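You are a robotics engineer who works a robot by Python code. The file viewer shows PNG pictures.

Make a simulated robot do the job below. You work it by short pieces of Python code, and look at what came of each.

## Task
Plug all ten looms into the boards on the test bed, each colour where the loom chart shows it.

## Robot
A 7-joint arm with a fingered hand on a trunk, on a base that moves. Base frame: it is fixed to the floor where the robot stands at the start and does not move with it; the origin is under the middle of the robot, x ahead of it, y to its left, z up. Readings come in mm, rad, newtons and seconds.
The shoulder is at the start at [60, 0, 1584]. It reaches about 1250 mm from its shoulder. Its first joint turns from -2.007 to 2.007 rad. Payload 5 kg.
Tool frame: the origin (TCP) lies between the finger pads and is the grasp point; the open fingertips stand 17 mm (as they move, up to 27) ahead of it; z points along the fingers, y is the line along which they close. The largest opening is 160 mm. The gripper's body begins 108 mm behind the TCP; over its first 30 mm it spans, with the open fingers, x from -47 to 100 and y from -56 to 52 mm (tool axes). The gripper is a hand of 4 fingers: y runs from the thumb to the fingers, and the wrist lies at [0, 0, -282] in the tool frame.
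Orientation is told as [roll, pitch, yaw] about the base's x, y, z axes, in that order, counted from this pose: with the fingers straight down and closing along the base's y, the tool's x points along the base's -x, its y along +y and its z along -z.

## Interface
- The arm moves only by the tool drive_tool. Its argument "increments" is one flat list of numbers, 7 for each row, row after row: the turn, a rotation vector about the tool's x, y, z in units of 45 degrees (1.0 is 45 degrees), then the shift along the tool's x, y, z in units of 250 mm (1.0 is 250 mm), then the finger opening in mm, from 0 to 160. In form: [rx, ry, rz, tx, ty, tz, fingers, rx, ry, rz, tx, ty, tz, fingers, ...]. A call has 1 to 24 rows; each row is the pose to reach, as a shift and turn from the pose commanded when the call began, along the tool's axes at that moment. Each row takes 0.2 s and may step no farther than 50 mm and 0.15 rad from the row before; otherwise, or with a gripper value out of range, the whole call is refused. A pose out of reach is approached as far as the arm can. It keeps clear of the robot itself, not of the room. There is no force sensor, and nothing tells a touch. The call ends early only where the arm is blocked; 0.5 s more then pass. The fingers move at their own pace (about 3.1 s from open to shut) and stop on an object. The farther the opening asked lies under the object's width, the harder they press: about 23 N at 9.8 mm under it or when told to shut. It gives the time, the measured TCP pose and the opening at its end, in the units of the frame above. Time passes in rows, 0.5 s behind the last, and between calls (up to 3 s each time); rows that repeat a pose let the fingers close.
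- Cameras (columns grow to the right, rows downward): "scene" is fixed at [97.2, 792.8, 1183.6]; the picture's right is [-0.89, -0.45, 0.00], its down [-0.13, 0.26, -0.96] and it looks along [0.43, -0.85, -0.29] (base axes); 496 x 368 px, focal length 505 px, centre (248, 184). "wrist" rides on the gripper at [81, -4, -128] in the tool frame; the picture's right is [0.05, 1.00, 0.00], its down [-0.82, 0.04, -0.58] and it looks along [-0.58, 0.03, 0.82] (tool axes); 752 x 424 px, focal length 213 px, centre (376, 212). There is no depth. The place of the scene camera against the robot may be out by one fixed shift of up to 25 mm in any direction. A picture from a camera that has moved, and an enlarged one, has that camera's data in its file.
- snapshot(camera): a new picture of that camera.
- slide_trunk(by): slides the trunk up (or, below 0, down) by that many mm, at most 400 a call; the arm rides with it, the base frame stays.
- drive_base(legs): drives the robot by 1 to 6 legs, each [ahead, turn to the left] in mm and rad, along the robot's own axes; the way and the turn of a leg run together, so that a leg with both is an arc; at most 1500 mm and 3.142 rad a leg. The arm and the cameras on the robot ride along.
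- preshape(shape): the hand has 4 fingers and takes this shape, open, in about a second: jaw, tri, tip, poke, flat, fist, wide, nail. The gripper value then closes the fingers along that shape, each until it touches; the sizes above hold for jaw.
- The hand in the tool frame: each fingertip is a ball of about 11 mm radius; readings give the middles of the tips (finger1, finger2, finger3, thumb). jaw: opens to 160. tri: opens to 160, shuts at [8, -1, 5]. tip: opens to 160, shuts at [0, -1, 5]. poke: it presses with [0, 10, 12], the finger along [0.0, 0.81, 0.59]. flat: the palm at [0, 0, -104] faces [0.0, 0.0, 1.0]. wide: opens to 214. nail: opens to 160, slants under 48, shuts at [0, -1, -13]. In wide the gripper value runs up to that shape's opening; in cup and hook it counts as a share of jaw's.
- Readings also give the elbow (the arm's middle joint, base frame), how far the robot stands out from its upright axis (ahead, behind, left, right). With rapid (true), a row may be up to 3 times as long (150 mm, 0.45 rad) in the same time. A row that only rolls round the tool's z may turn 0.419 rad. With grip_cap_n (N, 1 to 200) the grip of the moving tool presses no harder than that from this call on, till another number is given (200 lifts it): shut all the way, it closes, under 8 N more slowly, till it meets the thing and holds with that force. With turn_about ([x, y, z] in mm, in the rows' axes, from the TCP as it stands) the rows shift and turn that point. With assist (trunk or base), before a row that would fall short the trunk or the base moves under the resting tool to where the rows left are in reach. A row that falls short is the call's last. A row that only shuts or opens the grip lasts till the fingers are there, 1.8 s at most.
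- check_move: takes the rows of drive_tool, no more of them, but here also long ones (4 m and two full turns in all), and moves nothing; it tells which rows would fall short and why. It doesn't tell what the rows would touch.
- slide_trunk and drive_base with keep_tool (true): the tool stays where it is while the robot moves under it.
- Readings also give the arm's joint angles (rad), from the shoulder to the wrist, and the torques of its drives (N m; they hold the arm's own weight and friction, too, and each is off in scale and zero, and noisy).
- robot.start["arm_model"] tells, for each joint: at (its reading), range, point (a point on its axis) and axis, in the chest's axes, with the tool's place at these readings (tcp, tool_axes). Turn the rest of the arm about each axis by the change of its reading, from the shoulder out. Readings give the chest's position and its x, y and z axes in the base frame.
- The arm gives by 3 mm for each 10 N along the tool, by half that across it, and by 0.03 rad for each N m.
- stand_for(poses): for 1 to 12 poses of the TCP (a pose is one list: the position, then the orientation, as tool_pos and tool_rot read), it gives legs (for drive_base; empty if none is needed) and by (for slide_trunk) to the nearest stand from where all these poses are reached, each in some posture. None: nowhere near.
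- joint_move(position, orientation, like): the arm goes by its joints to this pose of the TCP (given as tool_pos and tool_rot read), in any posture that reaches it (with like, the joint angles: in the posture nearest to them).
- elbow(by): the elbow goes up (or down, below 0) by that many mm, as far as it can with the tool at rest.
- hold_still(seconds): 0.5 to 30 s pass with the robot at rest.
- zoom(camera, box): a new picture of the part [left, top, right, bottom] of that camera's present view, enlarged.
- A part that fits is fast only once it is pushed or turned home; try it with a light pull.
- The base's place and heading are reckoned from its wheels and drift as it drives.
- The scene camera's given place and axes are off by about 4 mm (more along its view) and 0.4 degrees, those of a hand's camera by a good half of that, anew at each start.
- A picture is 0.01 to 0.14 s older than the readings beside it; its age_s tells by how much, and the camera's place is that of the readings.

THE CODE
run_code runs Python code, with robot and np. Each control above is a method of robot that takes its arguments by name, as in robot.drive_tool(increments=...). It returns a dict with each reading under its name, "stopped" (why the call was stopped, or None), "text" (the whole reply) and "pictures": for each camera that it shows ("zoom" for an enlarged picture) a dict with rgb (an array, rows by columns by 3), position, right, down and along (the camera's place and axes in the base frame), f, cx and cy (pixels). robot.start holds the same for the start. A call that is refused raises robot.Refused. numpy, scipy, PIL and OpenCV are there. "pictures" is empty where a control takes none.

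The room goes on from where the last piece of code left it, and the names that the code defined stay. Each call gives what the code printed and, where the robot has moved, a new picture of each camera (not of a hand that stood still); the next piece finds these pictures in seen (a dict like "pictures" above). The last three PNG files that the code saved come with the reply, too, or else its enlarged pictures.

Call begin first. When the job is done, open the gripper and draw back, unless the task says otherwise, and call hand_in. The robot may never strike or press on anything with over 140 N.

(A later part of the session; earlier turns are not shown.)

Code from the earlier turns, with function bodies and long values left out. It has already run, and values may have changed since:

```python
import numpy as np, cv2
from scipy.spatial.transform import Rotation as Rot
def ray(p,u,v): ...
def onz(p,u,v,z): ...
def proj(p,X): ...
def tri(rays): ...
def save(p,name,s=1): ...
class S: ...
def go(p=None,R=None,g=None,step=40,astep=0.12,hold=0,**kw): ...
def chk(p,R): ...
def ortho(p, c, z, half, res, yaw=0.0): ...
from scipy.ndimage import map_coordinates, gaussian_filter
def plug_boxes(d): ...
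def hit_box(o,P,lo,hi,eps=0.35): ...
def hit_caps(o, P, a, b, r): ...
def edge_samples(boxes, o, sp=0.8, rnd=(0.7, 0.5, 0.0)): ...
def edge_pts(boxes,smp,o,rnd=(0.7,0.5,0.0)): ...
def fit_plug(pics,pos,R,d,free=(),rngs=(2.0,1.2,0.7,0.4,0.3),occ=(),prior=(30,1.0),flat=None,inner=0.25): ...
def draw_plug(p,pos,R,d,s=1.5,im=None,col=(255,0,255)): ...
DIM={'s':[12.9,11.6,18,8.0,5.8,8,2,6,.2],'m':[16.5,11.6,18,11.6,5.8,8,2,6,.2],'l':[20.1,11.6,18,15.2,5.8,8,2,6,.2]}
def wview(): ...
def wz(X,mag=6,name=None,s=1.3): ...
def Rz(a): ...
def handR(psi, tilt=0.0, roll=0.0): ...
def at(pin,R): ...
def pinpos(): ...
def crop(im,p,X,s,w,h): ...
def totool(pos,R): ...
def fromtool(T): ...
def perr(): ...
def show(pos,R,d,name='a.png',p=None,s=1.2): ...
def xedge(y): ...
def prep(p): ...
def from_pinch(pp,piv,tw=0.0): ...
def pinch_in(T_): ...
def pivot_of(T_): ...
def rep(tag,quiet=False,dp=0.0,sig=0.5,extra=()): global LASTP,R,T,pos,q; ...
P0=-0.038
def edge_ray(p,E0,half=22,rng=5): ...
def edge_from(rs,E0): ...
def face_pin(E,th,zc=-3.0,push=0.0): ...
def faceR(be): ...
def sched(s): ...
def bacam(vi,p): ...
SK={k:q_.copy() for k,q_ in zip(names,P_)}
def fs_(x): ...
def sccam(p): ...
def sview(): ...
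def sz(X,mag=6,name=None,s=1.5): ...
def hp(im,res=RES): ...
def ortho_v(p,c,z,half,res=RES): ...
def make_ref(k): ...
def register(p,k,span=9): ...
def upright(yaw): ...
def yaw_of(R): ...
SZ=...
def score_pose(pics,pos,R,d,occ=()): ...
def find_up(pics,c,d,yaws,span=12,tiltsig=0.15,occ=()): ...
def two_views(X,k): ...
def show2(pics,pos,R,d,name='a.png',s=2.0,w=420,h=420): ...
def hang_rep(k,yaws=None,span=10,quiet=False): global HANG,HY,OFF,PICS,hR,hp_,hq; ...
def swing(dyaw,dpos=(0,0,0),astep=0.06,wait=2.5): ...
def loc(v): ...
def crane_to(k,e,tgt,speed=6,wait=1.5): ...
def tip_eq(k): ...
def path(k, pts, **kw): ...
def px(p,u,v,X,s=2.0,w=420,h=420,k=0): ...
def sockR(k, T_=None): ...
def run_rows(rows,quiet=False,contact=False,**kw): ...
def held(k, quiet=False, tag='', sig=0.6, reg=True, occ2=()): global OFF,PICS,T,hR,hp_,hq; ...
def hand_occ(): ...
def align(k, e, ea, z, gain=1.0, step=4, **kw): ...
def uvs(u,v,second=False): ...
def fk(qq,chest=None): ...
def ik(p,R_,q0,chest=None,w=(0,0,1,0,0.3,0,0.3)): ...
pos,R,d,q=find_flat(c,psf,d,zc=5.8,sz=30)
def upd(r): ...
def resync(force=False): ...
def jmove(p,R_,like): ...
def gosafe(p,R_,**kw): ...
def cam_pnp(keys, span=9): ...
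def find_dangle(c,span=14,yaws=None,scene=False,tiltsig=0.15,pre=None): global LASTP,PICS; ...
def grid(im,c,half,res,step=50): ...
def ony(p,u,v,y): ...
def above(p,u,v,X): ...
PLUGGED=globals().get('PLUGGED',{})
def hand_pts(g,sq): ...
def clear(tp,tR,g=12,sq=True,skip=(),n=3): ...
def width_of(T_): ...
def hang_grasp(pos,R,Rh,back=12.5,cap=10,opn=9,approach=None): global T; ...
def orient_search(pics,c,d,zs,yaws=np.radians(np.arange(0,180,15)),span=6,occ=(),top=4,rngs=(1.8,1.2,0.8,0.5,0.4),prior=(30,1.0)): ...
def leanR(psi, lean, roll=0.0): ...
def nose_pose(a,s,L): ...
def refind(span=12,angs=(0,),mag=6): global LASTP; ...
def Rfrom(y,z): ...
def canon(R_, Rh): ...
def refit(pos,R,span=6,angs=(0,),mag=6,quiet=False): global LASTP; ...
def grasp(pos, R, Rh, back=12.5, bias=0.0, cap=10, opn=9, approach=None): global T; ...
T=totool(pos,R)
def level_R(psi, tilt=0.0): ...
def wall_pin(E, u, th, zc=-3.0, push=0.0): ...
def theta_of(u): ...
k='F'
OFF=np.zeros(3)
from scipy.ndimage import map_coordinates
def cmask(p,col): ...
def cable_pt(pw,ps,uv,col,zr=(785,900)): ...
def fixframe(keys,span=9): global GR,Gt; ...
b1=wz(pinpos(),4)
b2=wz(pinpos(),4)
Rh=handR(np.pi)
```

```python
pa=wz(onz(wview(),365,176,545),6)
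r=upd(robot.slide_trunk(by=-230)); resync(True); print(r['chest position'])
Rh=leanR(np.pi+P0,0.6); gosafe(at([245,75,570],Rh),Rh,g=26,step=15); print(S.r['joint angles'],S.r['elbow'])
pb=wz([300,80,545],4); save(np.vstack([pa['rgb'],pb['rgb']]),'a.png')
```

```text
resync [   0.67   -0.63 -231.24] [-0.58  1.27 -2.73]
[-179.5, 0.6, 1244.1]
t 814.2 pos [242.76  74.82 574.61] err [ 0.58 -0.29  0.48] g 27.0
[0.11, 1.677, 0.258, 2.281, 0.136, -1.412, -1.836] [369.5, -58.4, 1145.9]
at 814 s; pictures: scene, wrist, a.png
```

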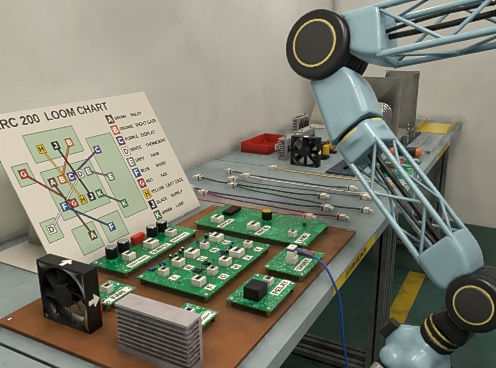

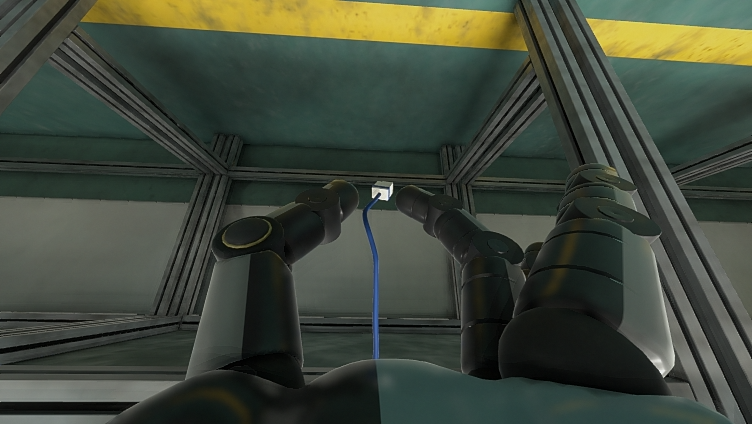

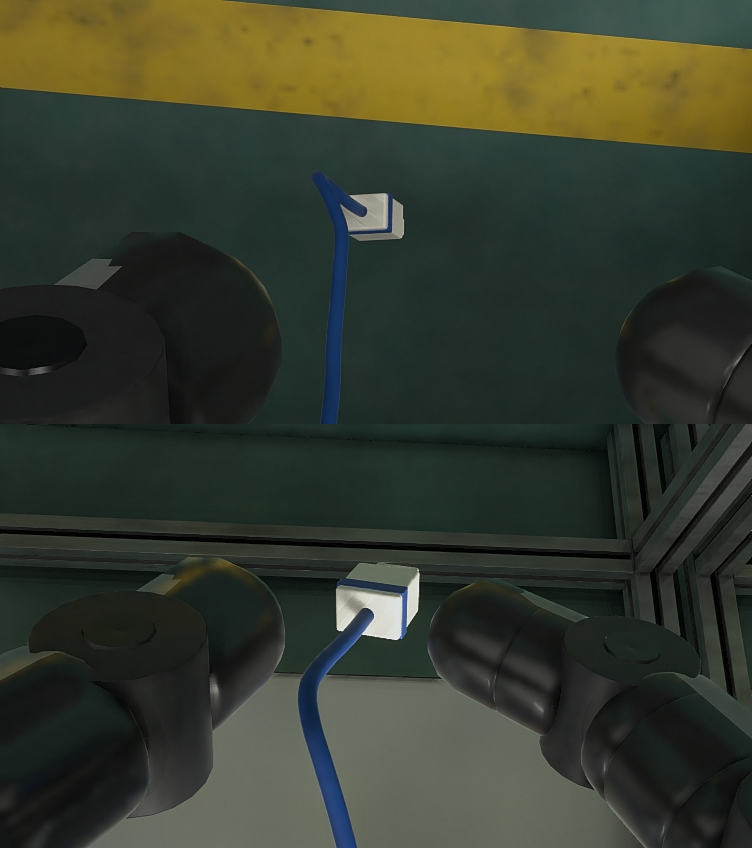

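```python
X,res=tri([ray(pa,364,213),ray(pb,369,615-424)]); K,res2=tri([ray(pa,318,178),ray(pb,307,690-424)]); n=(X-K)/np.linalg.norm(X-K); print(X,res,K,res2,n)
zs=[n+np.array([a,b,0]) for a in (-0.15,0,0.15) for b in (-0.12,0,0.12)]
r=orient_search([pb],X+18*n,d,zs,yaws=np.radians(np.arange(-30,31,12)),span=5,prior=(2,1.0),occ=hand_occ()); pos,R=r[:2]; print(pos,R,r[3])
save(np.vstack([draw_plug(pa,pos,R,d,1),draw_plug(pb,pos,R,d,1)]),'a.png')
```

```text
[297.32  79.08 540.51] [1.0023459150506275, 1.0023459150506309] [272.07  66.04 570.12] [0.9851530949127235, 0.9851530949127443] [ 0.62  0.32 -0.72]
[303.8   83.28 529.1 ] [[-0.78 -0.23  0.59]
 [-0.03  0.95  0.33]
 [-0.63  0.24 -0.74]] 0.8693035912182273
at 814 s; pictures: a.png
```

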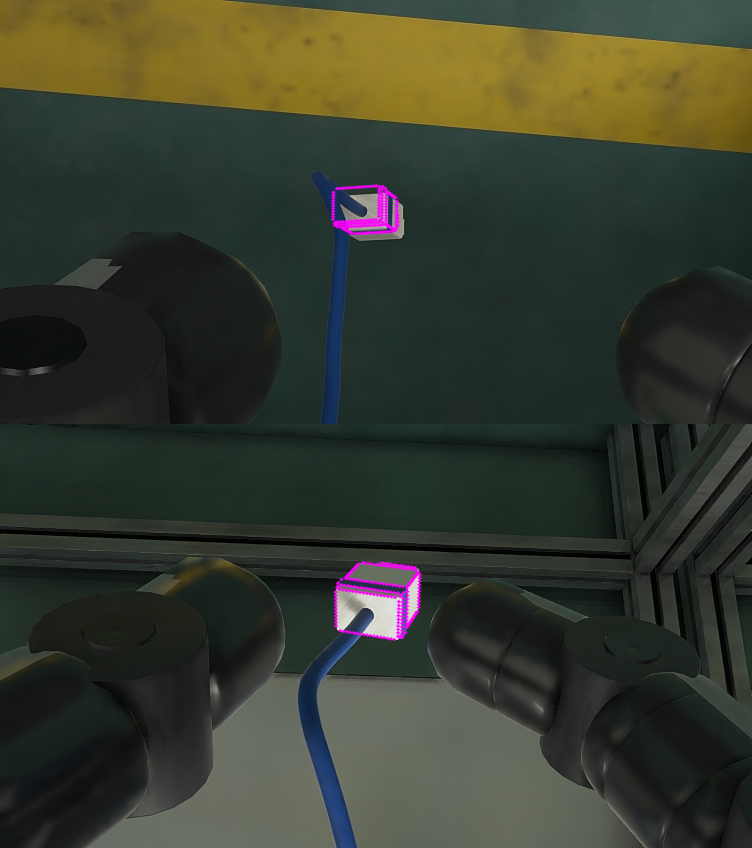

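```python
Rh=Rfrom(R[:,1],R[:,2]-0.03*R[:,0]); print(np.degrees(pivot_of((None,Rh.T@R))))
ap=Rh[:,0]*20-Rh[:,2]*14
gosafe(at(pos-12.5*R[:,2]+ap*1.5,Rh),Rh,g=26,step=10,quiet=True)
grasp(pos,R,Rh,back=12.5,bias=0,cap=10,opn=10,approach=ap*0.7); show(pos,R,d)
```

```text
88.28164199834454
clear [(76.0, 'palm', 'beam'), (82.9, 'wrist', 'bench')] [(76.0, 'palm', 'beam'), (82.9, 'wrist', 'bench')]
plug [302.29  82.31 528.77] nose [ 0.58  0.33 -0.74] width [-0.23  0.94  0.24] q 0.92
around [  0.78   0.06 -13.56] 0.94
around [  0.14   0.23 -12.81] 0.96
closed g 14.1 pin [ -0.32  -0.42 -12.14] piv 88.2 wdir [-0.    1.    0.04] q 0.85 idle [99.5  2.7] [99.9  3. ]
at 823 s; pictures: scene, wrist, a.png
```

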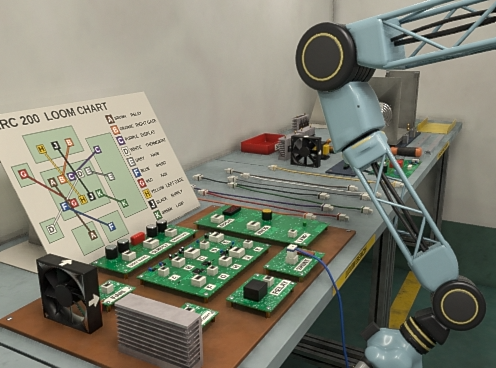

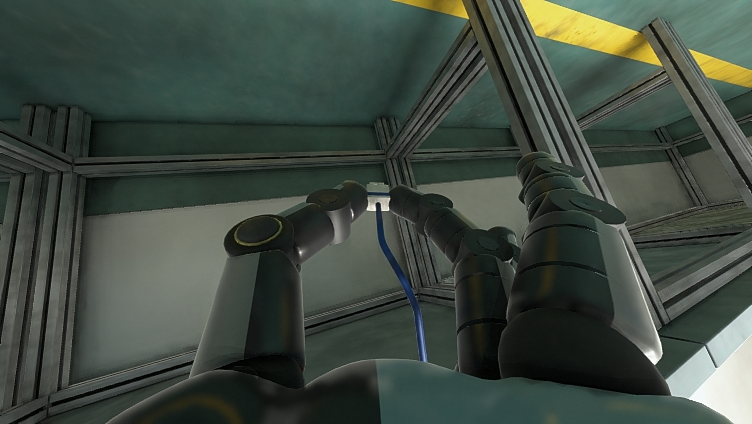

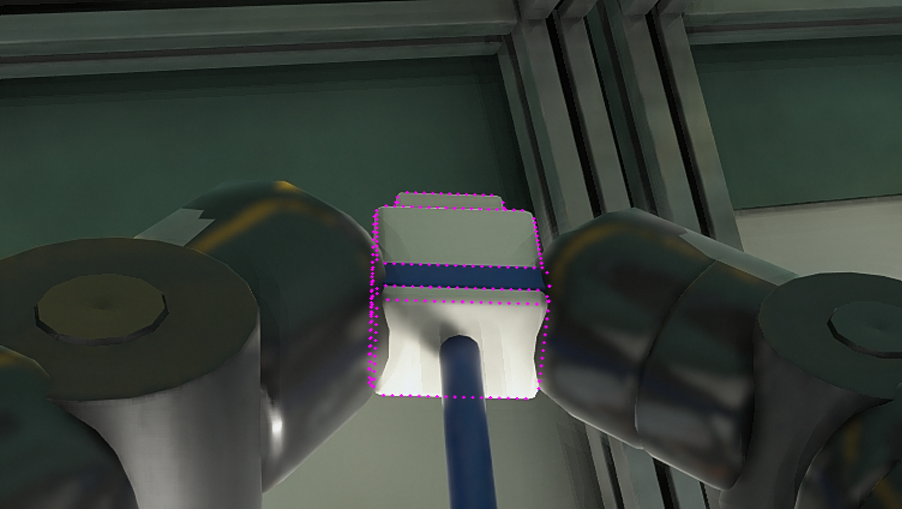

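```python
Rh=leanR(np.pi,0.3); gosafe(at([215,110,590],Rh),Rh,step=15,astep=0.08,quiet=True); print(clear(S.cp+[0,0,180],S.cR,n=1))
r=upd(robot.slide_trunk(by=260)); resync(True); print(r['chest position'])
for pin,ps in (([215,140,920],2.9),([290,240,950],2.1),([400,250,950],1.2),([484,207,900],P0)):
    Rh=handR(ps); gosafe(at(pin,Rh),Rh,step=15,astep=0.1,quiet=True)
rep('over'); print(S.r['joint angles']); fixframe(('F','K','A','E','THERMO'))
sz([430,170,860],2.2,'a.png',2)
```

```text
[(56.6, 'idle-30', 'bench')]
resync [ -0.2    3.2  259.68] [ 2.82  2.06 -0.23]
[-180.2, -0.7, 1502.1]
over g 14.3 pin [ -0.34  -0.28 -12.09] piv 87.7 wdir [-0.    1.    0.03] q 0.85 idle [93.8  4.9] [93.7  4. ]
[-0.056, 1.29, 0.386, 1.672, 2.054, -0.415, -0.342]
   F [-0.62  0.47] 0.81
   K [-0.77  0.81] 0.51
   A [-0.84  0.48] 0.81
   E [-0.87  1.02] 0.8
   THERMO [-0.24 -0.12] 0.63
frame fix [ 0.81 -0.78  1.15] [ 3.27 -1.53 -0.12] res 0.43
at 839 s; pictures: scene, wrist, a.png
```

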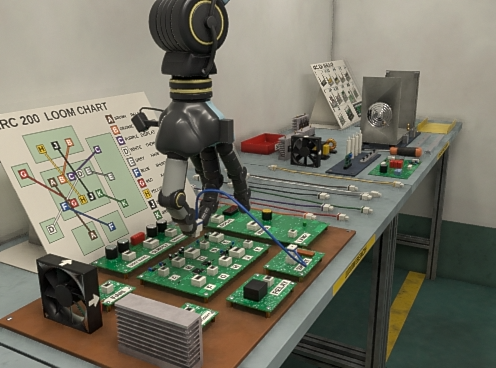

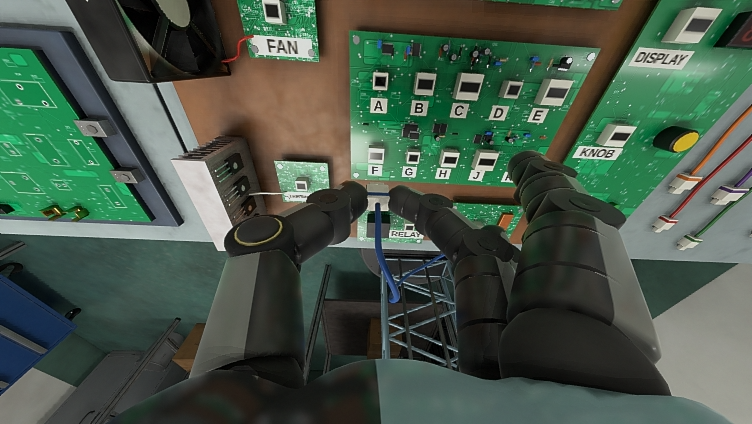

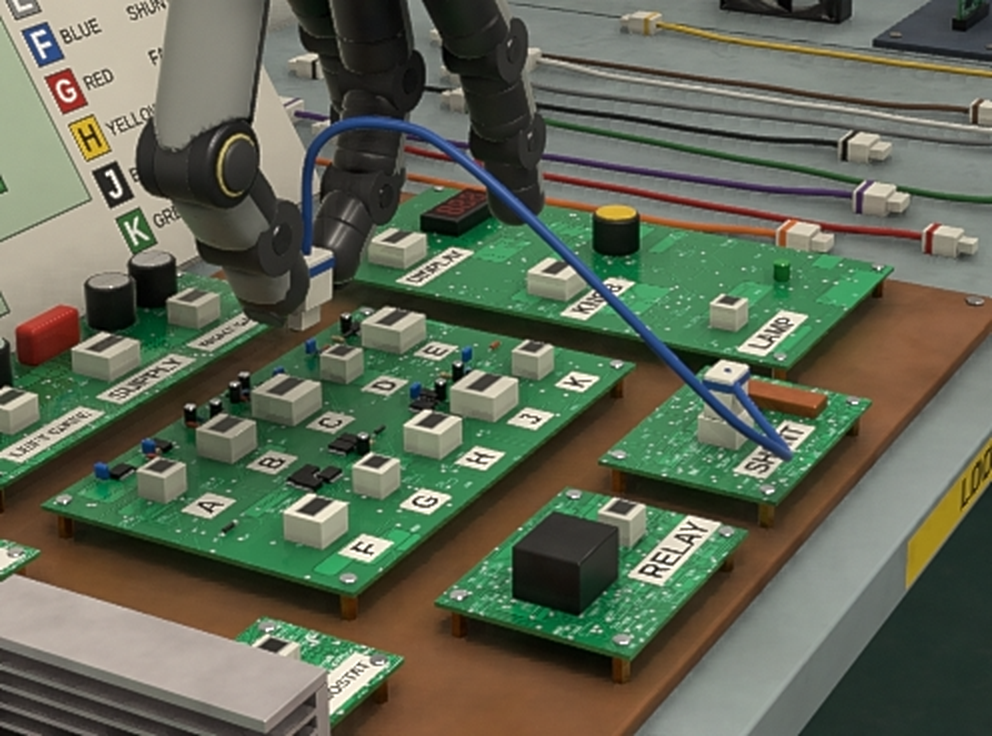

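```python
src='''
def over(k,z):
    # tool pose that holds the plug upright, tip z over the mouth of k, turning the hand least
    Rp=fromtool(T)[1]; Rw=max([upright(P0),upright(P0+np.pi)],key=lambda R_:np.trace(R_.T@Rp))
    Rh=Rw@T[1].T; return SK[k]+[0,0,8+z]-Rh@T[0],Rh
def hover(k,step=10):
    global OFF
    p,Rh=over(k,0-8); print('clear when home',clear(p,Rh,width_of(T)-3,True,skip=(k,)))
    OFF=np.zeros(3); p,Rh=over(k,9); gosafe(p,Rh,step=step,astep=0.06,quiet=True)
    e,ea=held(k); assert hq>0.45 and np.abs(e[:2]).max()<6
    align(k,e,ea,4); e,ea=held(k); assert hq>0.45
    return e,ea
def enter(k,e,ea,cap=18):
    g0=S.g; align(k,e,ea,1.2,grip_cap_n=cap,hold=1); e,ea=held(k); assert hq>0.45 and S.g>g0-2.2
    if np.abs(e[:2]).max()>0.35: align(k,e,ea*0.5,1.0); e,ea=held(k)
    assert np.abs(e[:2]).max()<0.7
    return e,ea
def push(k,e,steps=(4,3,2,2,2,1.5,1.5,1.5)):
    tot=0; z0=e[2]
    for s in steps:
        go(S.cp-[0,0,s],step=1.5,quiet=True,contact=True); tot+=s; e,ea=held(k,tag='%.1f'%tot,reg=False); print('      give',perr()[0])
        if e[2]<-7.6 or abs(ea[0])+abs(ea[1])>0.14 or (tot>=7 and e[2]>-2): break
    return e,ea
'''
open('/workdir/runs/start0/h21.py','w').write(src); exec(src)
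e,ea=hover(k); e,ea=enter(k,e,ea); show2(PICS,hp_,hR,d)
```

```text
clear when home [(4.3, 'idle+30', 'parts1'), (8.8, 'thnail', 'main'), (9.7, 'f2', 'G')]
weak registration 0.11
 tip [-0.38 -0.05  8.29] ang [ 0.  -0.2  0. ] q 0.70 pin [ -0.19  -0.31 -12.31] piv 88 OFF [0.3  0.03 0.49] g 14.3
weak registration 0.12
 tip [-0.08 -0.    3.93] ang [ 0.   0.1 -0.1] q 0.70 pin [ -0.19  -0.31 -12.33] piv 88 OFF [0.34 0.03 0.55] g 14.3
weak registration 0.12
 tip [-0.47 -0.23  0.38] ang [ 0.3 -0.1 -0.1] q 0.65 pin [ -0.04  -0.59 -12.57] piv 88 OFF [0.7  0.06 1.12] g 12.9
weak registration 0.12
 tip [-0.27 -0.03  0.58] ang [ 0.2 -0.   0.1] q 0.66 pin [  0.03  -0.62 -12.7 ] piv 88 OFF [0.88 0.08 1.42] g 12.8
at 843 s; pictures: scene, wrist, a.png
```

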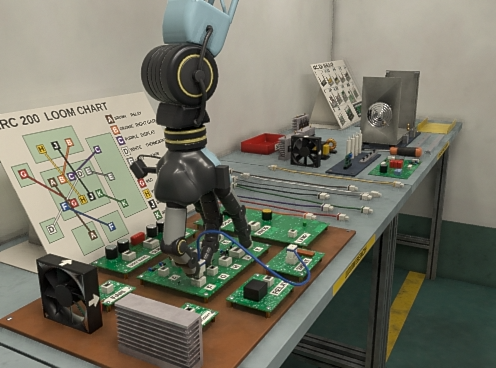

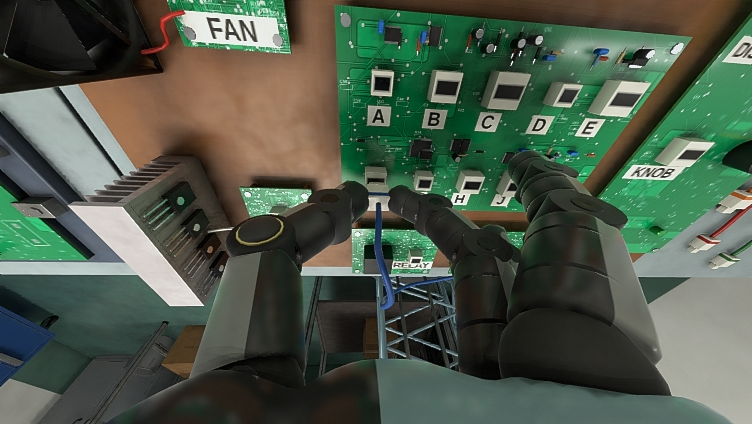

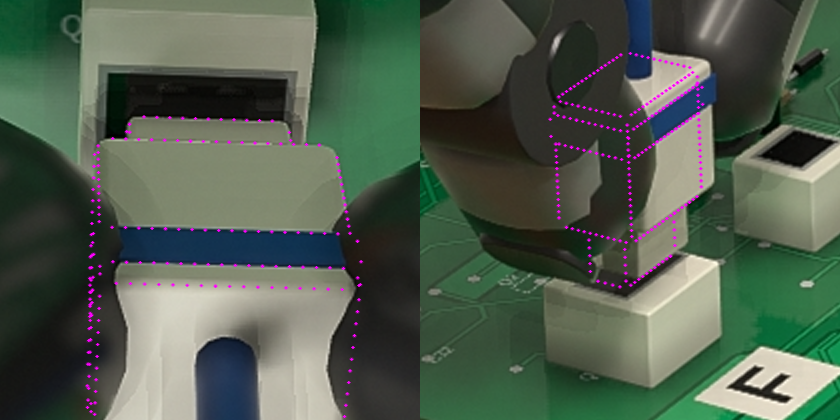

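```python
go(S.cp+[0,0,4],step=2,quiet=True,grip_cap_n=10); print(S.g)
ims=[]
for kk in 'ABG':
    p=wz(SK[kk],6); q_,off,cc=register(p,kk); im,X=ortho(q_,SK[kk],SK[kk][2],12,0.05,P0); ims.append(im); g=im.astype(float).mean(-1)
    for nm,pr in (('y',g[230:250].mean(0)),('x',g[:,230:250].mean(1))):
        gr=np.abs(np.gradient(gaussian_filter(pr,1.5))); pk=[i for i in range(1,479) if gr[i]>=gr[i-1] and gr[i]>gr[i+1] and gr[i]>1.5]
        print(kk,nm,[round(12-(i+.5)*0.05,2) for i in pk],off[:2],round(cc,2))
save(np.hstack(ims),'a.png')
```

```text
13.4
A y [9.12, 8.53, 7.88, 6.82, 6.47, 5.38, 4.62, -4.62, -5.38, -6.43] [1.53 0.55] 0.92
A x [10.88, 10.53, 9.97, 8.53, 7.27, 6.82, 6.42, 4.38, 3.47, -3.48, -4.38, -6.38, -7.78, -8.68, -9.08, -9.38, -9.68, -10.03, -10.33, -11.03, -11.28] [1.53 0.55] 0.92
B y [11.22, 10.82, 8.47, 7.17, 6.47, -6.53, -7.18, -8.03] [1.52 0.37] 0.88
B x [10.28, 9.03, 8.32, 4.42, 4.17, 3.72, -3.58, -4.23, -8.12, -9.33, -9.62] [1.52 0.37] 0.88
G y [11.03, 10.68, 10.12, 9.68, 6.82, 5.47, 4.77, -4.53, -5.23, -6.07, -6.78, -7.12, -8.12, -8.48, -9.33, -9.68] [1.09 0.04] 0.31
G x [11.88, 6.82, 6.52, 4.42, 3.53, -3.48, -4.32, -5.78, -6.07, -7.73, -7.98, -9.78] [1.09 0.04] 0.31
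at 844 s; pictures: scene, wrist, a.png
```

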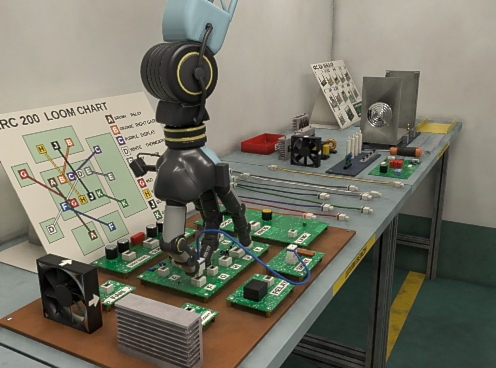

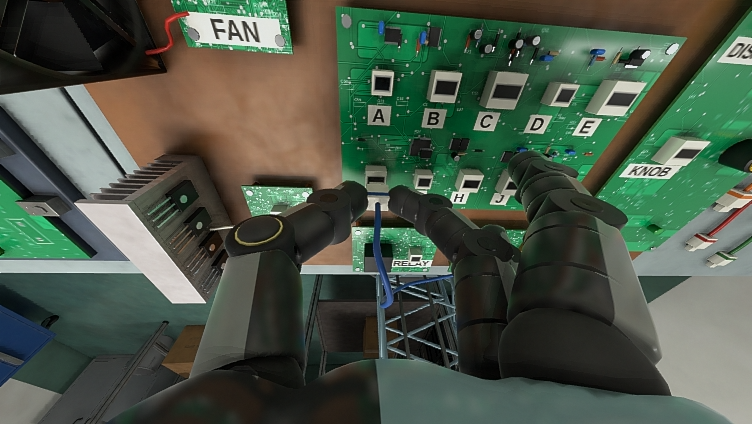

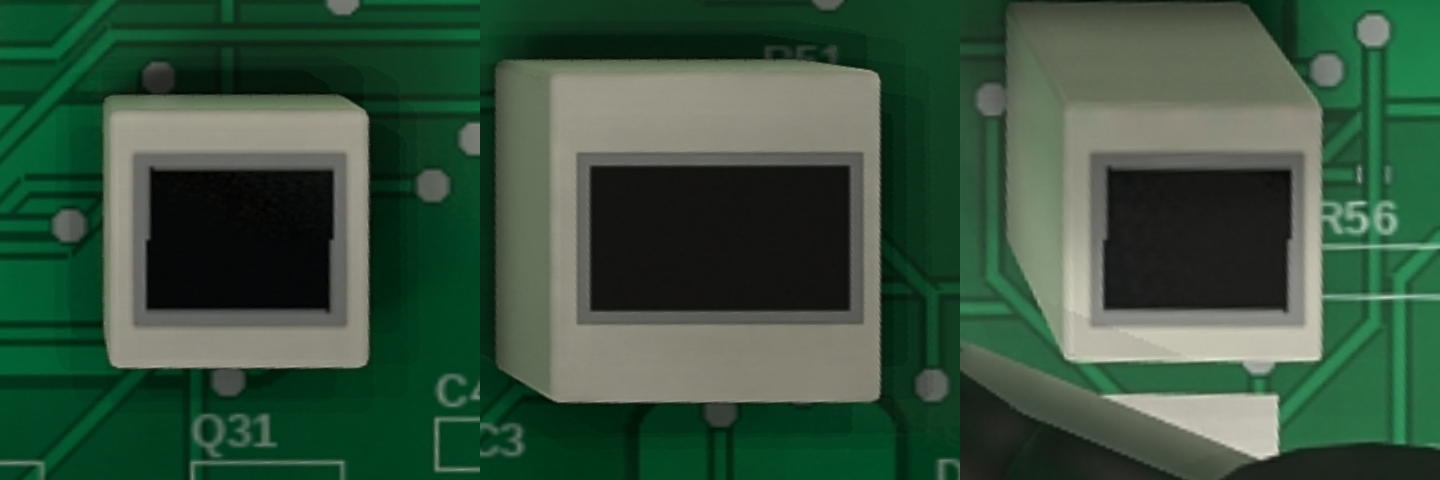

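```python
src='''
def sock_off(p,k,occ=(),plug=None,span=4.0,res=0.1):
    # where the mouth of k appears (in the frame of picture p) against the map; occ and plug are in that frame, too
    dd=DIM[SZ[k]]; half=dd[0]/2+span+2; im,X=ortho(p,SK[k],SK[k][2],half,res,P0); n=im.shape[0]
    g=cv2.GaussianBlur(np.log(im.astype(np.float32).mean(-1)+25),(0,0),0.12/res)
    gx=np.abs(cv2.Sobel(g,cv2.CV_32F,0,1))/8/res; gy=np.abs(cv2.Sobel(g,cv2.CV_32F,1,0))/8/res
    P=X[::3,::3].reshape(-1,3); uv=proj(p,P); H,W=p['rgb'].shape[:2]; vis=(uv[:,0]>2)&(uv[:,0]<W-2)&(uv[:,1]>2)&(uv[:,1]<H-2)
    for a,b,r in occ: vis&=~hit_caps(p['position'],P,a,b,r)
    if plug is not None:
        o=plug[1].T@(p['position']-plug[0]); L=(P-plug[0])@plug[1]
        for lo,hi in plug_boxes(d)[:2]: vis&=~hit_box(o,L,lo-0.5,hi+0.5,0.0)
    m=X[::3,::3].shape[0]; vis=cv2.resize(vis.reshape(m,m).astype(np.float32),(m*3,m*3),interpolation=cv2.INTER_NEAREST)[:n,:n]
    ax=np.clip(gx-0.6*gy,0,0.9)*vis; ay=np.clip(gy-0.6*gx,0,0.9)*vis
    t=n-2*int(span/res); tx=np.zeros((t,t),np.float32); ty=tx.copy(); c=(t-1)/2; I=(np.arange(t)-c)*res
    for (hx,hy,w) in ((3.55,dd[3]/2+0.65,1.0),(4.33,dd[3]/2+1.38,1.0),(dd[0]/2,dd[0]/2,0.4)):
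        tx+=w*np.exp(-0.5*((np.abs(I)-hx)/0.08)**2)[:,None]*(np.abs(I)<hy-0.4)[None,:]
        ty+=w*np.exp(-0.5*((np.abs(I)-hy)/0.08)**2)[None,:]*(np.abs(I)<hx-0.4)[:,None]
    sx=cv2.matchTemplate(ax.astype(np.float32),tx,cv2.TM_CCORR); sy=cv2.matchTemplate(ay.astype(np.float32),ty,cv2.TM_CCORR); s=sx+sy
    i,j=np.unravel_index(s[1:-1,1:-1].argmax(),(s.shape[0]-2,s.shape[1]-2)); i+=1;j+=1
    sub=lambda a,b,c_:0.5*(a-c_)/(a-2*b+c_)
    di=i+sub(s[i-1,j],s[i,j],s[i+1,j])-(s.shape[0]-1)/2; dj=j+sub(s[i,j-1],s[i,j],s[i,j+1])-(s.shape[1]-1)/2
    return loc([-di*res,-dj*res,0]),(sx[i,j]*res/2,sy[i,j]*res/2)
def held(k,quiet=False,tag='',reg=True,occ2=(),scene=True):
    # pose of the held plug against socket k, from both cameras
    global T,hp_,hR,hq,PICS,OFF,REGQ
    P0_,R0_=fromtool(T); pw=wz((P0_+SK[k]+OFF)/2 if np.linalg.norm(P0_-SK[k])<45 else P0_,6); REGQ=(0,0)
    if reg:
        pw2=dict(pw); pw2['position']=pw['position']-OFF
        off,REGQ=sock_off(pw2,k,[(a-OFF,b-OFF,r) for a,b,r in hand_occ()],(P0_-OFF,R0_),span=4 if reg is True else reg)
        if min(REGQ)>2.0: OFF=OFF+off
        else: print('weak registration',REGQ,off)
    pw['position']=pw['position']-OFF; PICS=[pw]+([sz(P0_-OFF,6)] if scene else [])
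    occ=[(a-OFF,b-OFF,r) for a,b,r in hand_occ()]+list(occ2); zs=SK[k][2]; res=[]
    ray_=P0_-OFF-pw['position']; ray_/=np.linalg.norm(ray_)
    for sh,rg in [(0,(0.8,0.5,0.35,0.3)),(0,(1.6,1,0.6,0.4,0.3)),(2,(1.2,0.8,0.5,0.3)),(-2,(1.2,0.8,0.5,0.3)),(4,(1.2,0.8,0.5,0.3)),(-4,(1.2,0.8,0.5,0.3))][:6 if scene else 2]:
        res.append(fit_plug(PICS,P0_-OFF+sh*ray_,R0_,d,rngs=rg,occ=occ,prior=(5 if scene else 0.7,0.1),zmin=zs))
        if res[-1][3]>0.78 and len(res)>=2: break
    hp_,hR,d_,hq=max(res,key=lambda r:r[3])
    if hq>0.4:
        dz=(hp_+OFF-P0_)@ray_      # depth along the hand camera's ray goes into the frame offset, not into the grip
        OFF=OFF-0.8*dz*ray_; T=totool(hp_+OFF,hR)
    e=Rz(-P0)@(hp_+8*hR[:,2]-SK[k]); Rw=max([upright(P0),upright(P0+np.pi)],key=lambda R_:np.trace(R_.T@hR))
    ea=Rot.from_matrix(hR@Rw.T).as_rotvec()
    if not quiet: print(tag,'tip',e,'ang',np.degrees(ea).round(1),'q %.2f'%hq,'reg %.0f %.0f'%REGQ,'pin',pinch_in(T),'piv %.0f'%np.degrees(pivot_of(T)),'OFF',OFF,'g',S.g)
    return e,ea
def showk(k,name='a.png',s=2.0,w=420,h=420):
    out=[]; dd=DIM[SZ[k]]
    for p in PICS:
        im=draw_plug(p,hp_,hR,d,s)
        for a,b in ((1,1),(1,-1),(-1,1),(-1,-1)):
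            u_,v_=proj(p,SK[k]+loc([a*4.33,b*(dd[3]/2+1.38),0]))*s-0.5; cv2.circle(im,(int(round(u_*8)),int(round(v_*8))),20,(0,255,255),-1,cv2.LINE_AA,3)
        out.append(crop(im,p,hp_+2*hR[:,2],s,w,h))
    save(np.hstack(out),name)
'''
open('/workdir/runs/start0/h22.py','w').write(src); exec(src)
e,ea=held(k); e,ea=held(k); showk(k)
```

```text
tip [-1.17 -0.42  4.56] ang [-0.3 -0.1 -0. ] q 0.79 reg 21 23 pin [  0.01  -0.33 -12.73] piv 88 OFF [1.85 0.53 1.4 ] g 13.4
 tip [-1.18 -0.43  4.57] ang [-0.3 -0.1 -0. ] q 0.81 reg 21 22 pin [  0.01  -0.34 -12.73] piv 87 OFF [1.86 0.54 1.4 ] g 13.4
at 844 s; pictures: a.png
```

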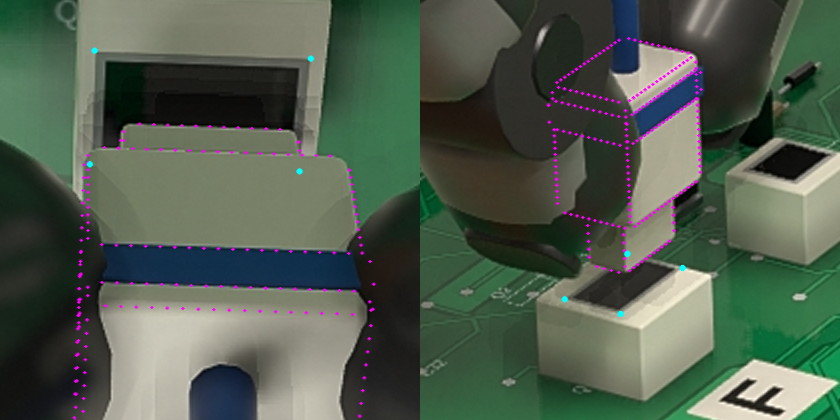

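```python
e,ea=enter(k,e,ea); e,ea=push(k,e); showk(k)
```

```text
tip [ 0.75 -0.4   2.21] ang [-0.   0.2  0.1] q 0.75 reg 20 10 pin [ -0.04  -0.41 -12.47] piv 88 OFF [1.1  0.87 0.65] g 13.4
 tip [-0.8   0.23  0.67] ang [ 0.2 -0.1 -0. ] q 0.82 reg 21 13 pin [  0.02  -0.47 -12.55] piv 87 OFF [1.91 0.62 0.9 ] g 13.4
Traceback (most recent call last):
  File "code157", line 1, in <module>
    e,ea=enter(k,e,ea); e,ea=push(k,e); showk(k)
         ~~~~~^^^^^^^^
AssertionError
at 845 s; pictures: scene, wrist, 1145_zoom.png, 1147_zoom.png, 1148_zoom.png
```

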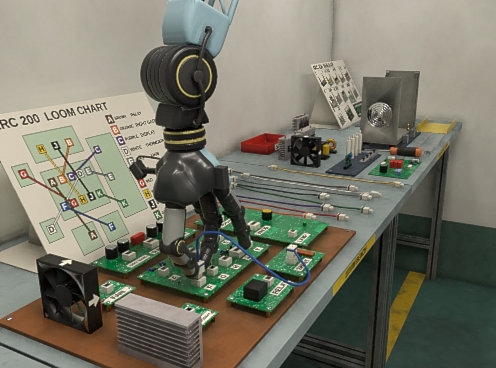

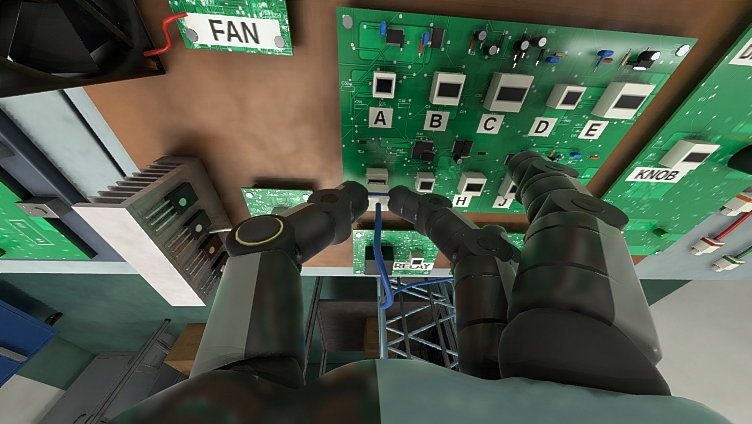

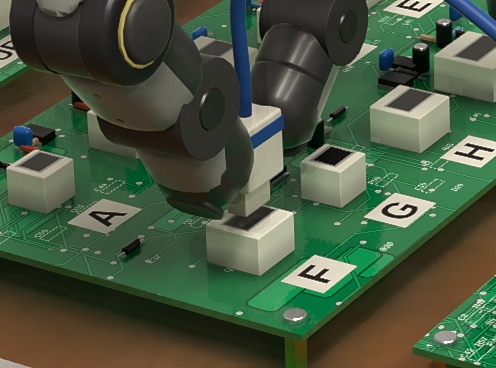

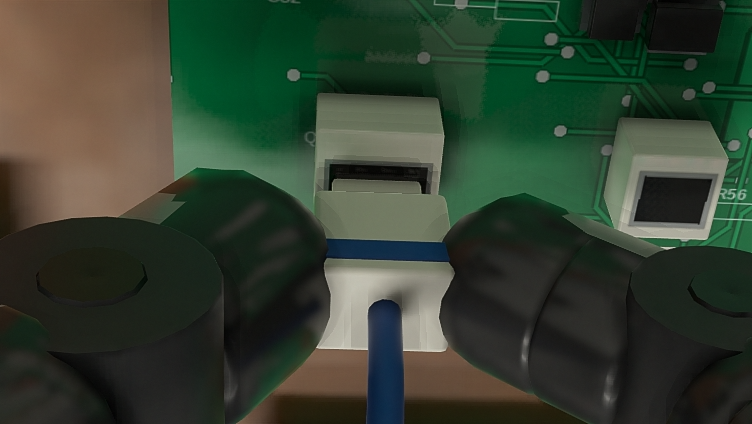

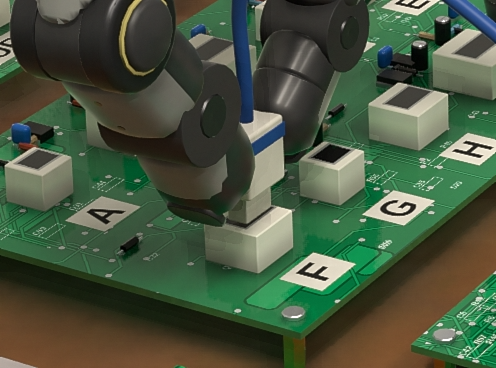

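```python
src='''
def enter(k,e,ea,cap=18):
    g0=S.g; align(k,e,ea,1.5,grip_cap_n=cap,hold=1); e,ea=held(k); assert hq>0.45 and S.g>g0-2.2
    for i in range(2):
        if np.abs(e[:2]).max()<1.0: break
        align(k,e*[0.7,0.7,1],ea*0.5,1.5); e,ea=held(k)
    assert np.abs(e[:2]).max()<1.2
    return e,ea
def push(k,e,steps=(4,3,2,2,2,1.5,1.5,1.5),first=True):
    tot=0
    for i,s in enumerate(steps):
        if i==0 and first: go(S.cp-loc([0.6*e[0],0.6*e[1],0]),quiet=True,contact=True) if False else run_rows([(S.cp-loc([0.6*e[0],0.6*e[1],z]),S.cR,S.cg) for z in np.linspace(0,s,4)],quiet=True,contact=True)
        else: go(S.cp-[0,0,s],step=1.5,quiet=True,contact=True)
        tot+=s; e,ea=held(k,tag='%.1f'%tot,reg=False); print('      give',perr()[0])
        if e[2]<-7.6 or abs(ea[0])+abs(ea[1])>0.14 or (first and tot>=4 and e[2]>-0.8): break
    return e,ea
'''
open('/workdir/runs/start0/h22.py','a').write(src); exec(src)
e,ea=held(k); e,ea=push(k,e); showk(k)
```

```text
tip [-0.81  0.23  0.66] ang [ 0.1 -0.1  0. ] q 0.81 reg 22 12 pin [  0.02  -0.45 -12.55] piv 88 OFF [1.91 0.62 0.91] g 13.4
4.0 tip [ 0.05  0.07 -1.89] ang [-0.2  1.   0.1] q 0.74 reg 0 0 pin [ -0.09  -0.43 -12.12] piv 89 OFF [ 1.27  0.57 -0.11] g 13.5
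      give [ 0.22 -0.75  2.96]
7.0 tip [ 0.45  0.08 -3.3 ] ang [-0.2  2.   0.2] q 0.74 reg 0 0 pin [ -0.15  -0.51 -11.64] piv 90 OFF [ 0.58  0.51 -1.21] g 13.7
      give [1.34 0.24 3.36]
9.0 tip [ 1.27  0.35 -4.62] ang [0.6 0.6 0. ] q 0.78 reg 0 0 pin [ -0.11  -0.56 -11.57] piv 88 OFF [ 0.18  0.47 -1.84] g 13.7
      give [-0.37 -1.05  3.56]
11.0 tip [ 0.96  0.24 -6.81] ang [0.6 1.  0. ] q 0.77 reg 0 0 pin [ -0.06  -0.67 -11.55] piv 89 OFF [ 0.31  0.48 -1.63] g 13.8
      give [ 0.75 -0.96  3.16]
13.0 tip [ 1.79  0.35 -8.55] ang [ 0.6 -0.5  0. ] q 0.72 reg 0 0 pin [ -0.14  -0.6  -11.67] piv 87 OFF [ 0.08  0.46 -2.01] g 13.8
      give [ 0.45 -0.56  4.16]
at 849 s; pictures: scene, wrist, a.png
```

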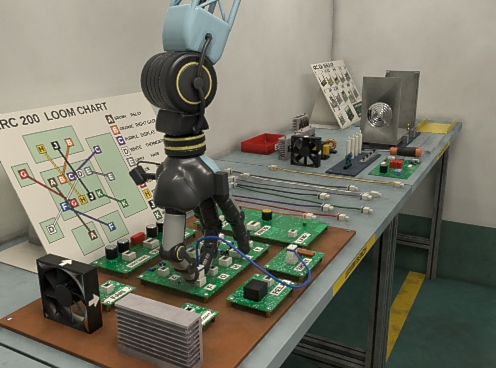

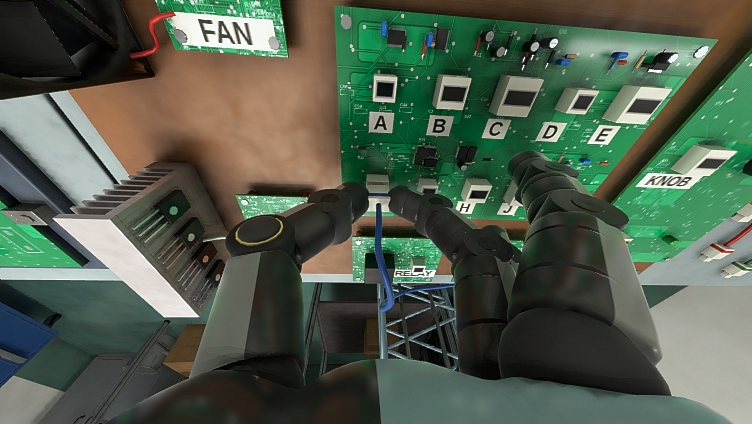

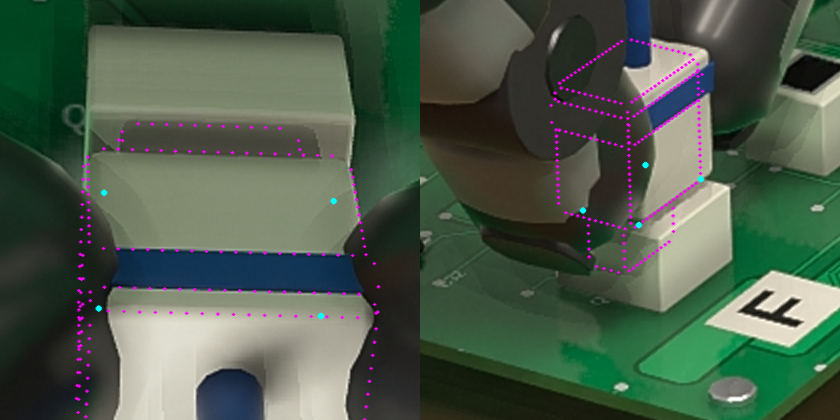

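```python
src='''
def edge_score(p,pos,R_,occ=(),zmin=None):
    boxes=plug_boxes(d); o=R_.T@(p['position']-pos); smp=edge_samples(boxes,o,1.0); P,T_=edge_pts(boxes,smp,o)
    vis=np.ones(len(P),bool)
    for bi,(lo,hi) in enumerate(boxes):
        own=np.array([s[0]==bi for s in smp]); vis&=own|~hit_box(o,P,lo,hi,0.6)
    Pw=pos+P@R_.T
    for a,b,r in occ: vis&=~hit_caps(p['position'],Pw,a,b,r)
    if zmin is not None: vis&=Pw[:,2]>zmin-0.1
    if vis.sum()<8: return 0.0
    Pw=Pw[vis]; uv=proj(p,Pw); t=proj(p,Pw+0.1*T_[vis]@R_.T)-uv; t/=np.linalg.norm(t,axis=1)[:,None]+1e-9; n=np.stack([-t[:,1],t[:,0]],1)
    im=prep(p); f=lambda U:np.stack([map_coordinates(im[...,c],[U[:,1]-.5,U[:,0]-.5],order=1,mode='nearest') for c in range(3)],-1)
    return float(np.minimum(np.linalg.norm(f(uv+n)-f(uv-n),axis=1),60).mean())
def depth(k,hand=True,z0=None):
    # height of the tip of a plug that stands in socket k (home is -8), from the scene camera
    global PICS,hp_,hR
    p=sz(SK[k]+[0,0,6],6); PICS=[p]; hR=upright(P0); occ=[(a-OFF,b-OFF,r) for a,b,r in hand_occ()] if hand else ()
    zs=np.arange(-9,2.01,0.25); sc=np.array([[edge_score(p,SK[k]+[0,0,8+z]+dx*p['right'],hR,occ,SK[k][2]) for dx in (-0.4,0,0.4)] for z in zs]).max(1)
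    i=sc.argmax(); hp_=SK[k]+[0,0,8+zs[i]]; return zs[i],round(sc[i]/(np.median(sc)+1e-6),2)
'''
open('/workdir/runs/start0/h22.py','a').write(src); exec(src)
print(depth(k)); go(S.cp-[0,0,2],step=1.5,quiet=True,contact=True); print(depth(k),perr()[0])
for i in range(3):
    go(S.cp+[0,0,2.6],step=1.5,quiet=True,contact=True); print(depth(k),perr()[0],S.g)
showk(k,s=2.5,w=600,h=600)
```

```text
(np.float64(-6.5), np.float64(1.72))
(np.float64(-8.5), np.float64(2.05)) [ 0.55 -0.76  6.76]
(np.float64(-8.5), np.float64(2.07)) [ 0.55 -0.76  4.36] 13.9
(np.float64(-9.0), np.float64(2.0)) [ 0.65 -0.66  0.36] 13.7
(np.float64(-8.75), np.float64(2.02)) [-0.96 -1.45 -1.45] 13.7
at 852 s; pictures: scene, wrist, a.png
```

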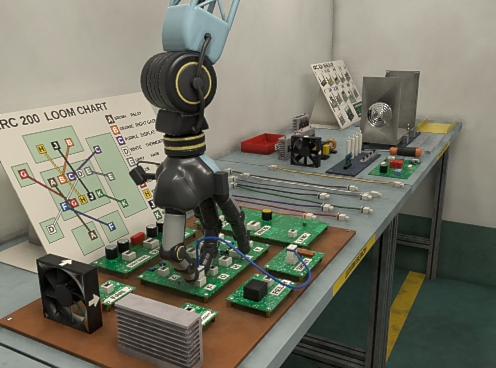

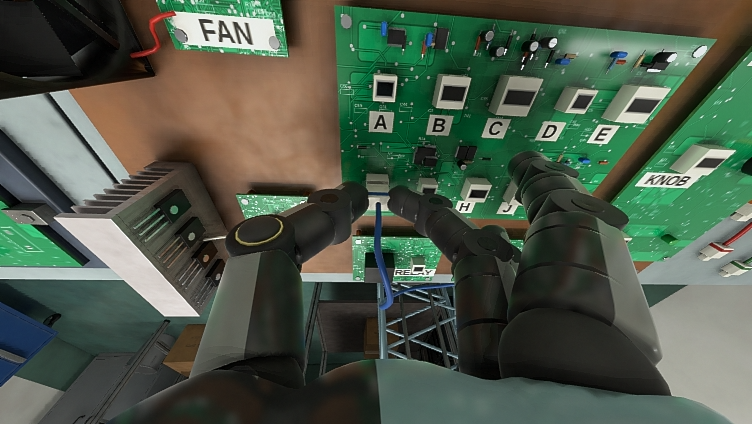

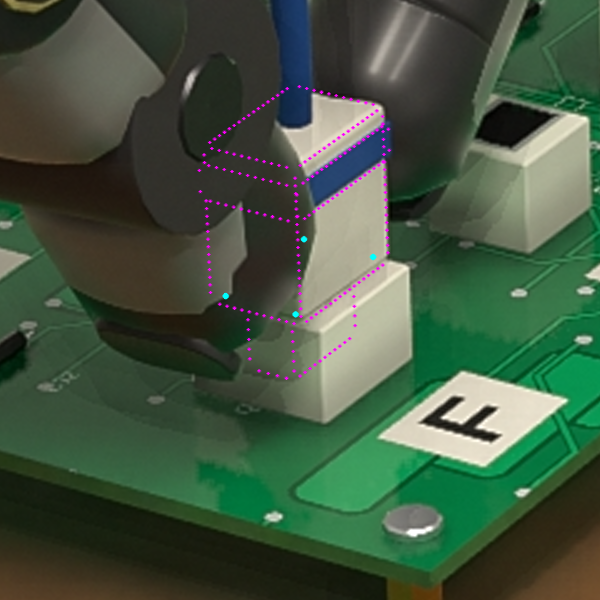

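```python
src='''
def release(k,colour,out=30,up=110):
    e=perr()[0]; go(S.cp+[0,0,min(0,e[2])],quiet=True,contact=True)
    go(g=width_of(T)+9,hold=3,quiet=True,contact=True); PLUGGED[k]=colour; resync()
    go(S.cp+[0,0,25],step=6,quiet=True); x=S.cR[:,0]*[1,1,0]
    gosafe(S.cp+x*out+[0,0,25],S.cR,step=10,quiet=True); gosafe(S.cp+[0,0,up-50],S.cR,step=15,quiet=True)
'''
open('/workdir/runs/start0/h22.py','a').write(src); exec(src)
release('F','blue'); print(depth('F',False),depth('SHUNT',False)); sz([420,150,840],2.6,'a.png',2)
```

```text
(np.float64(-7.75), np.float64(1.93)) (np.float64(-8.75), np.float64(1.89))
at 858 s; pictures: scene, wrist, a.png
```

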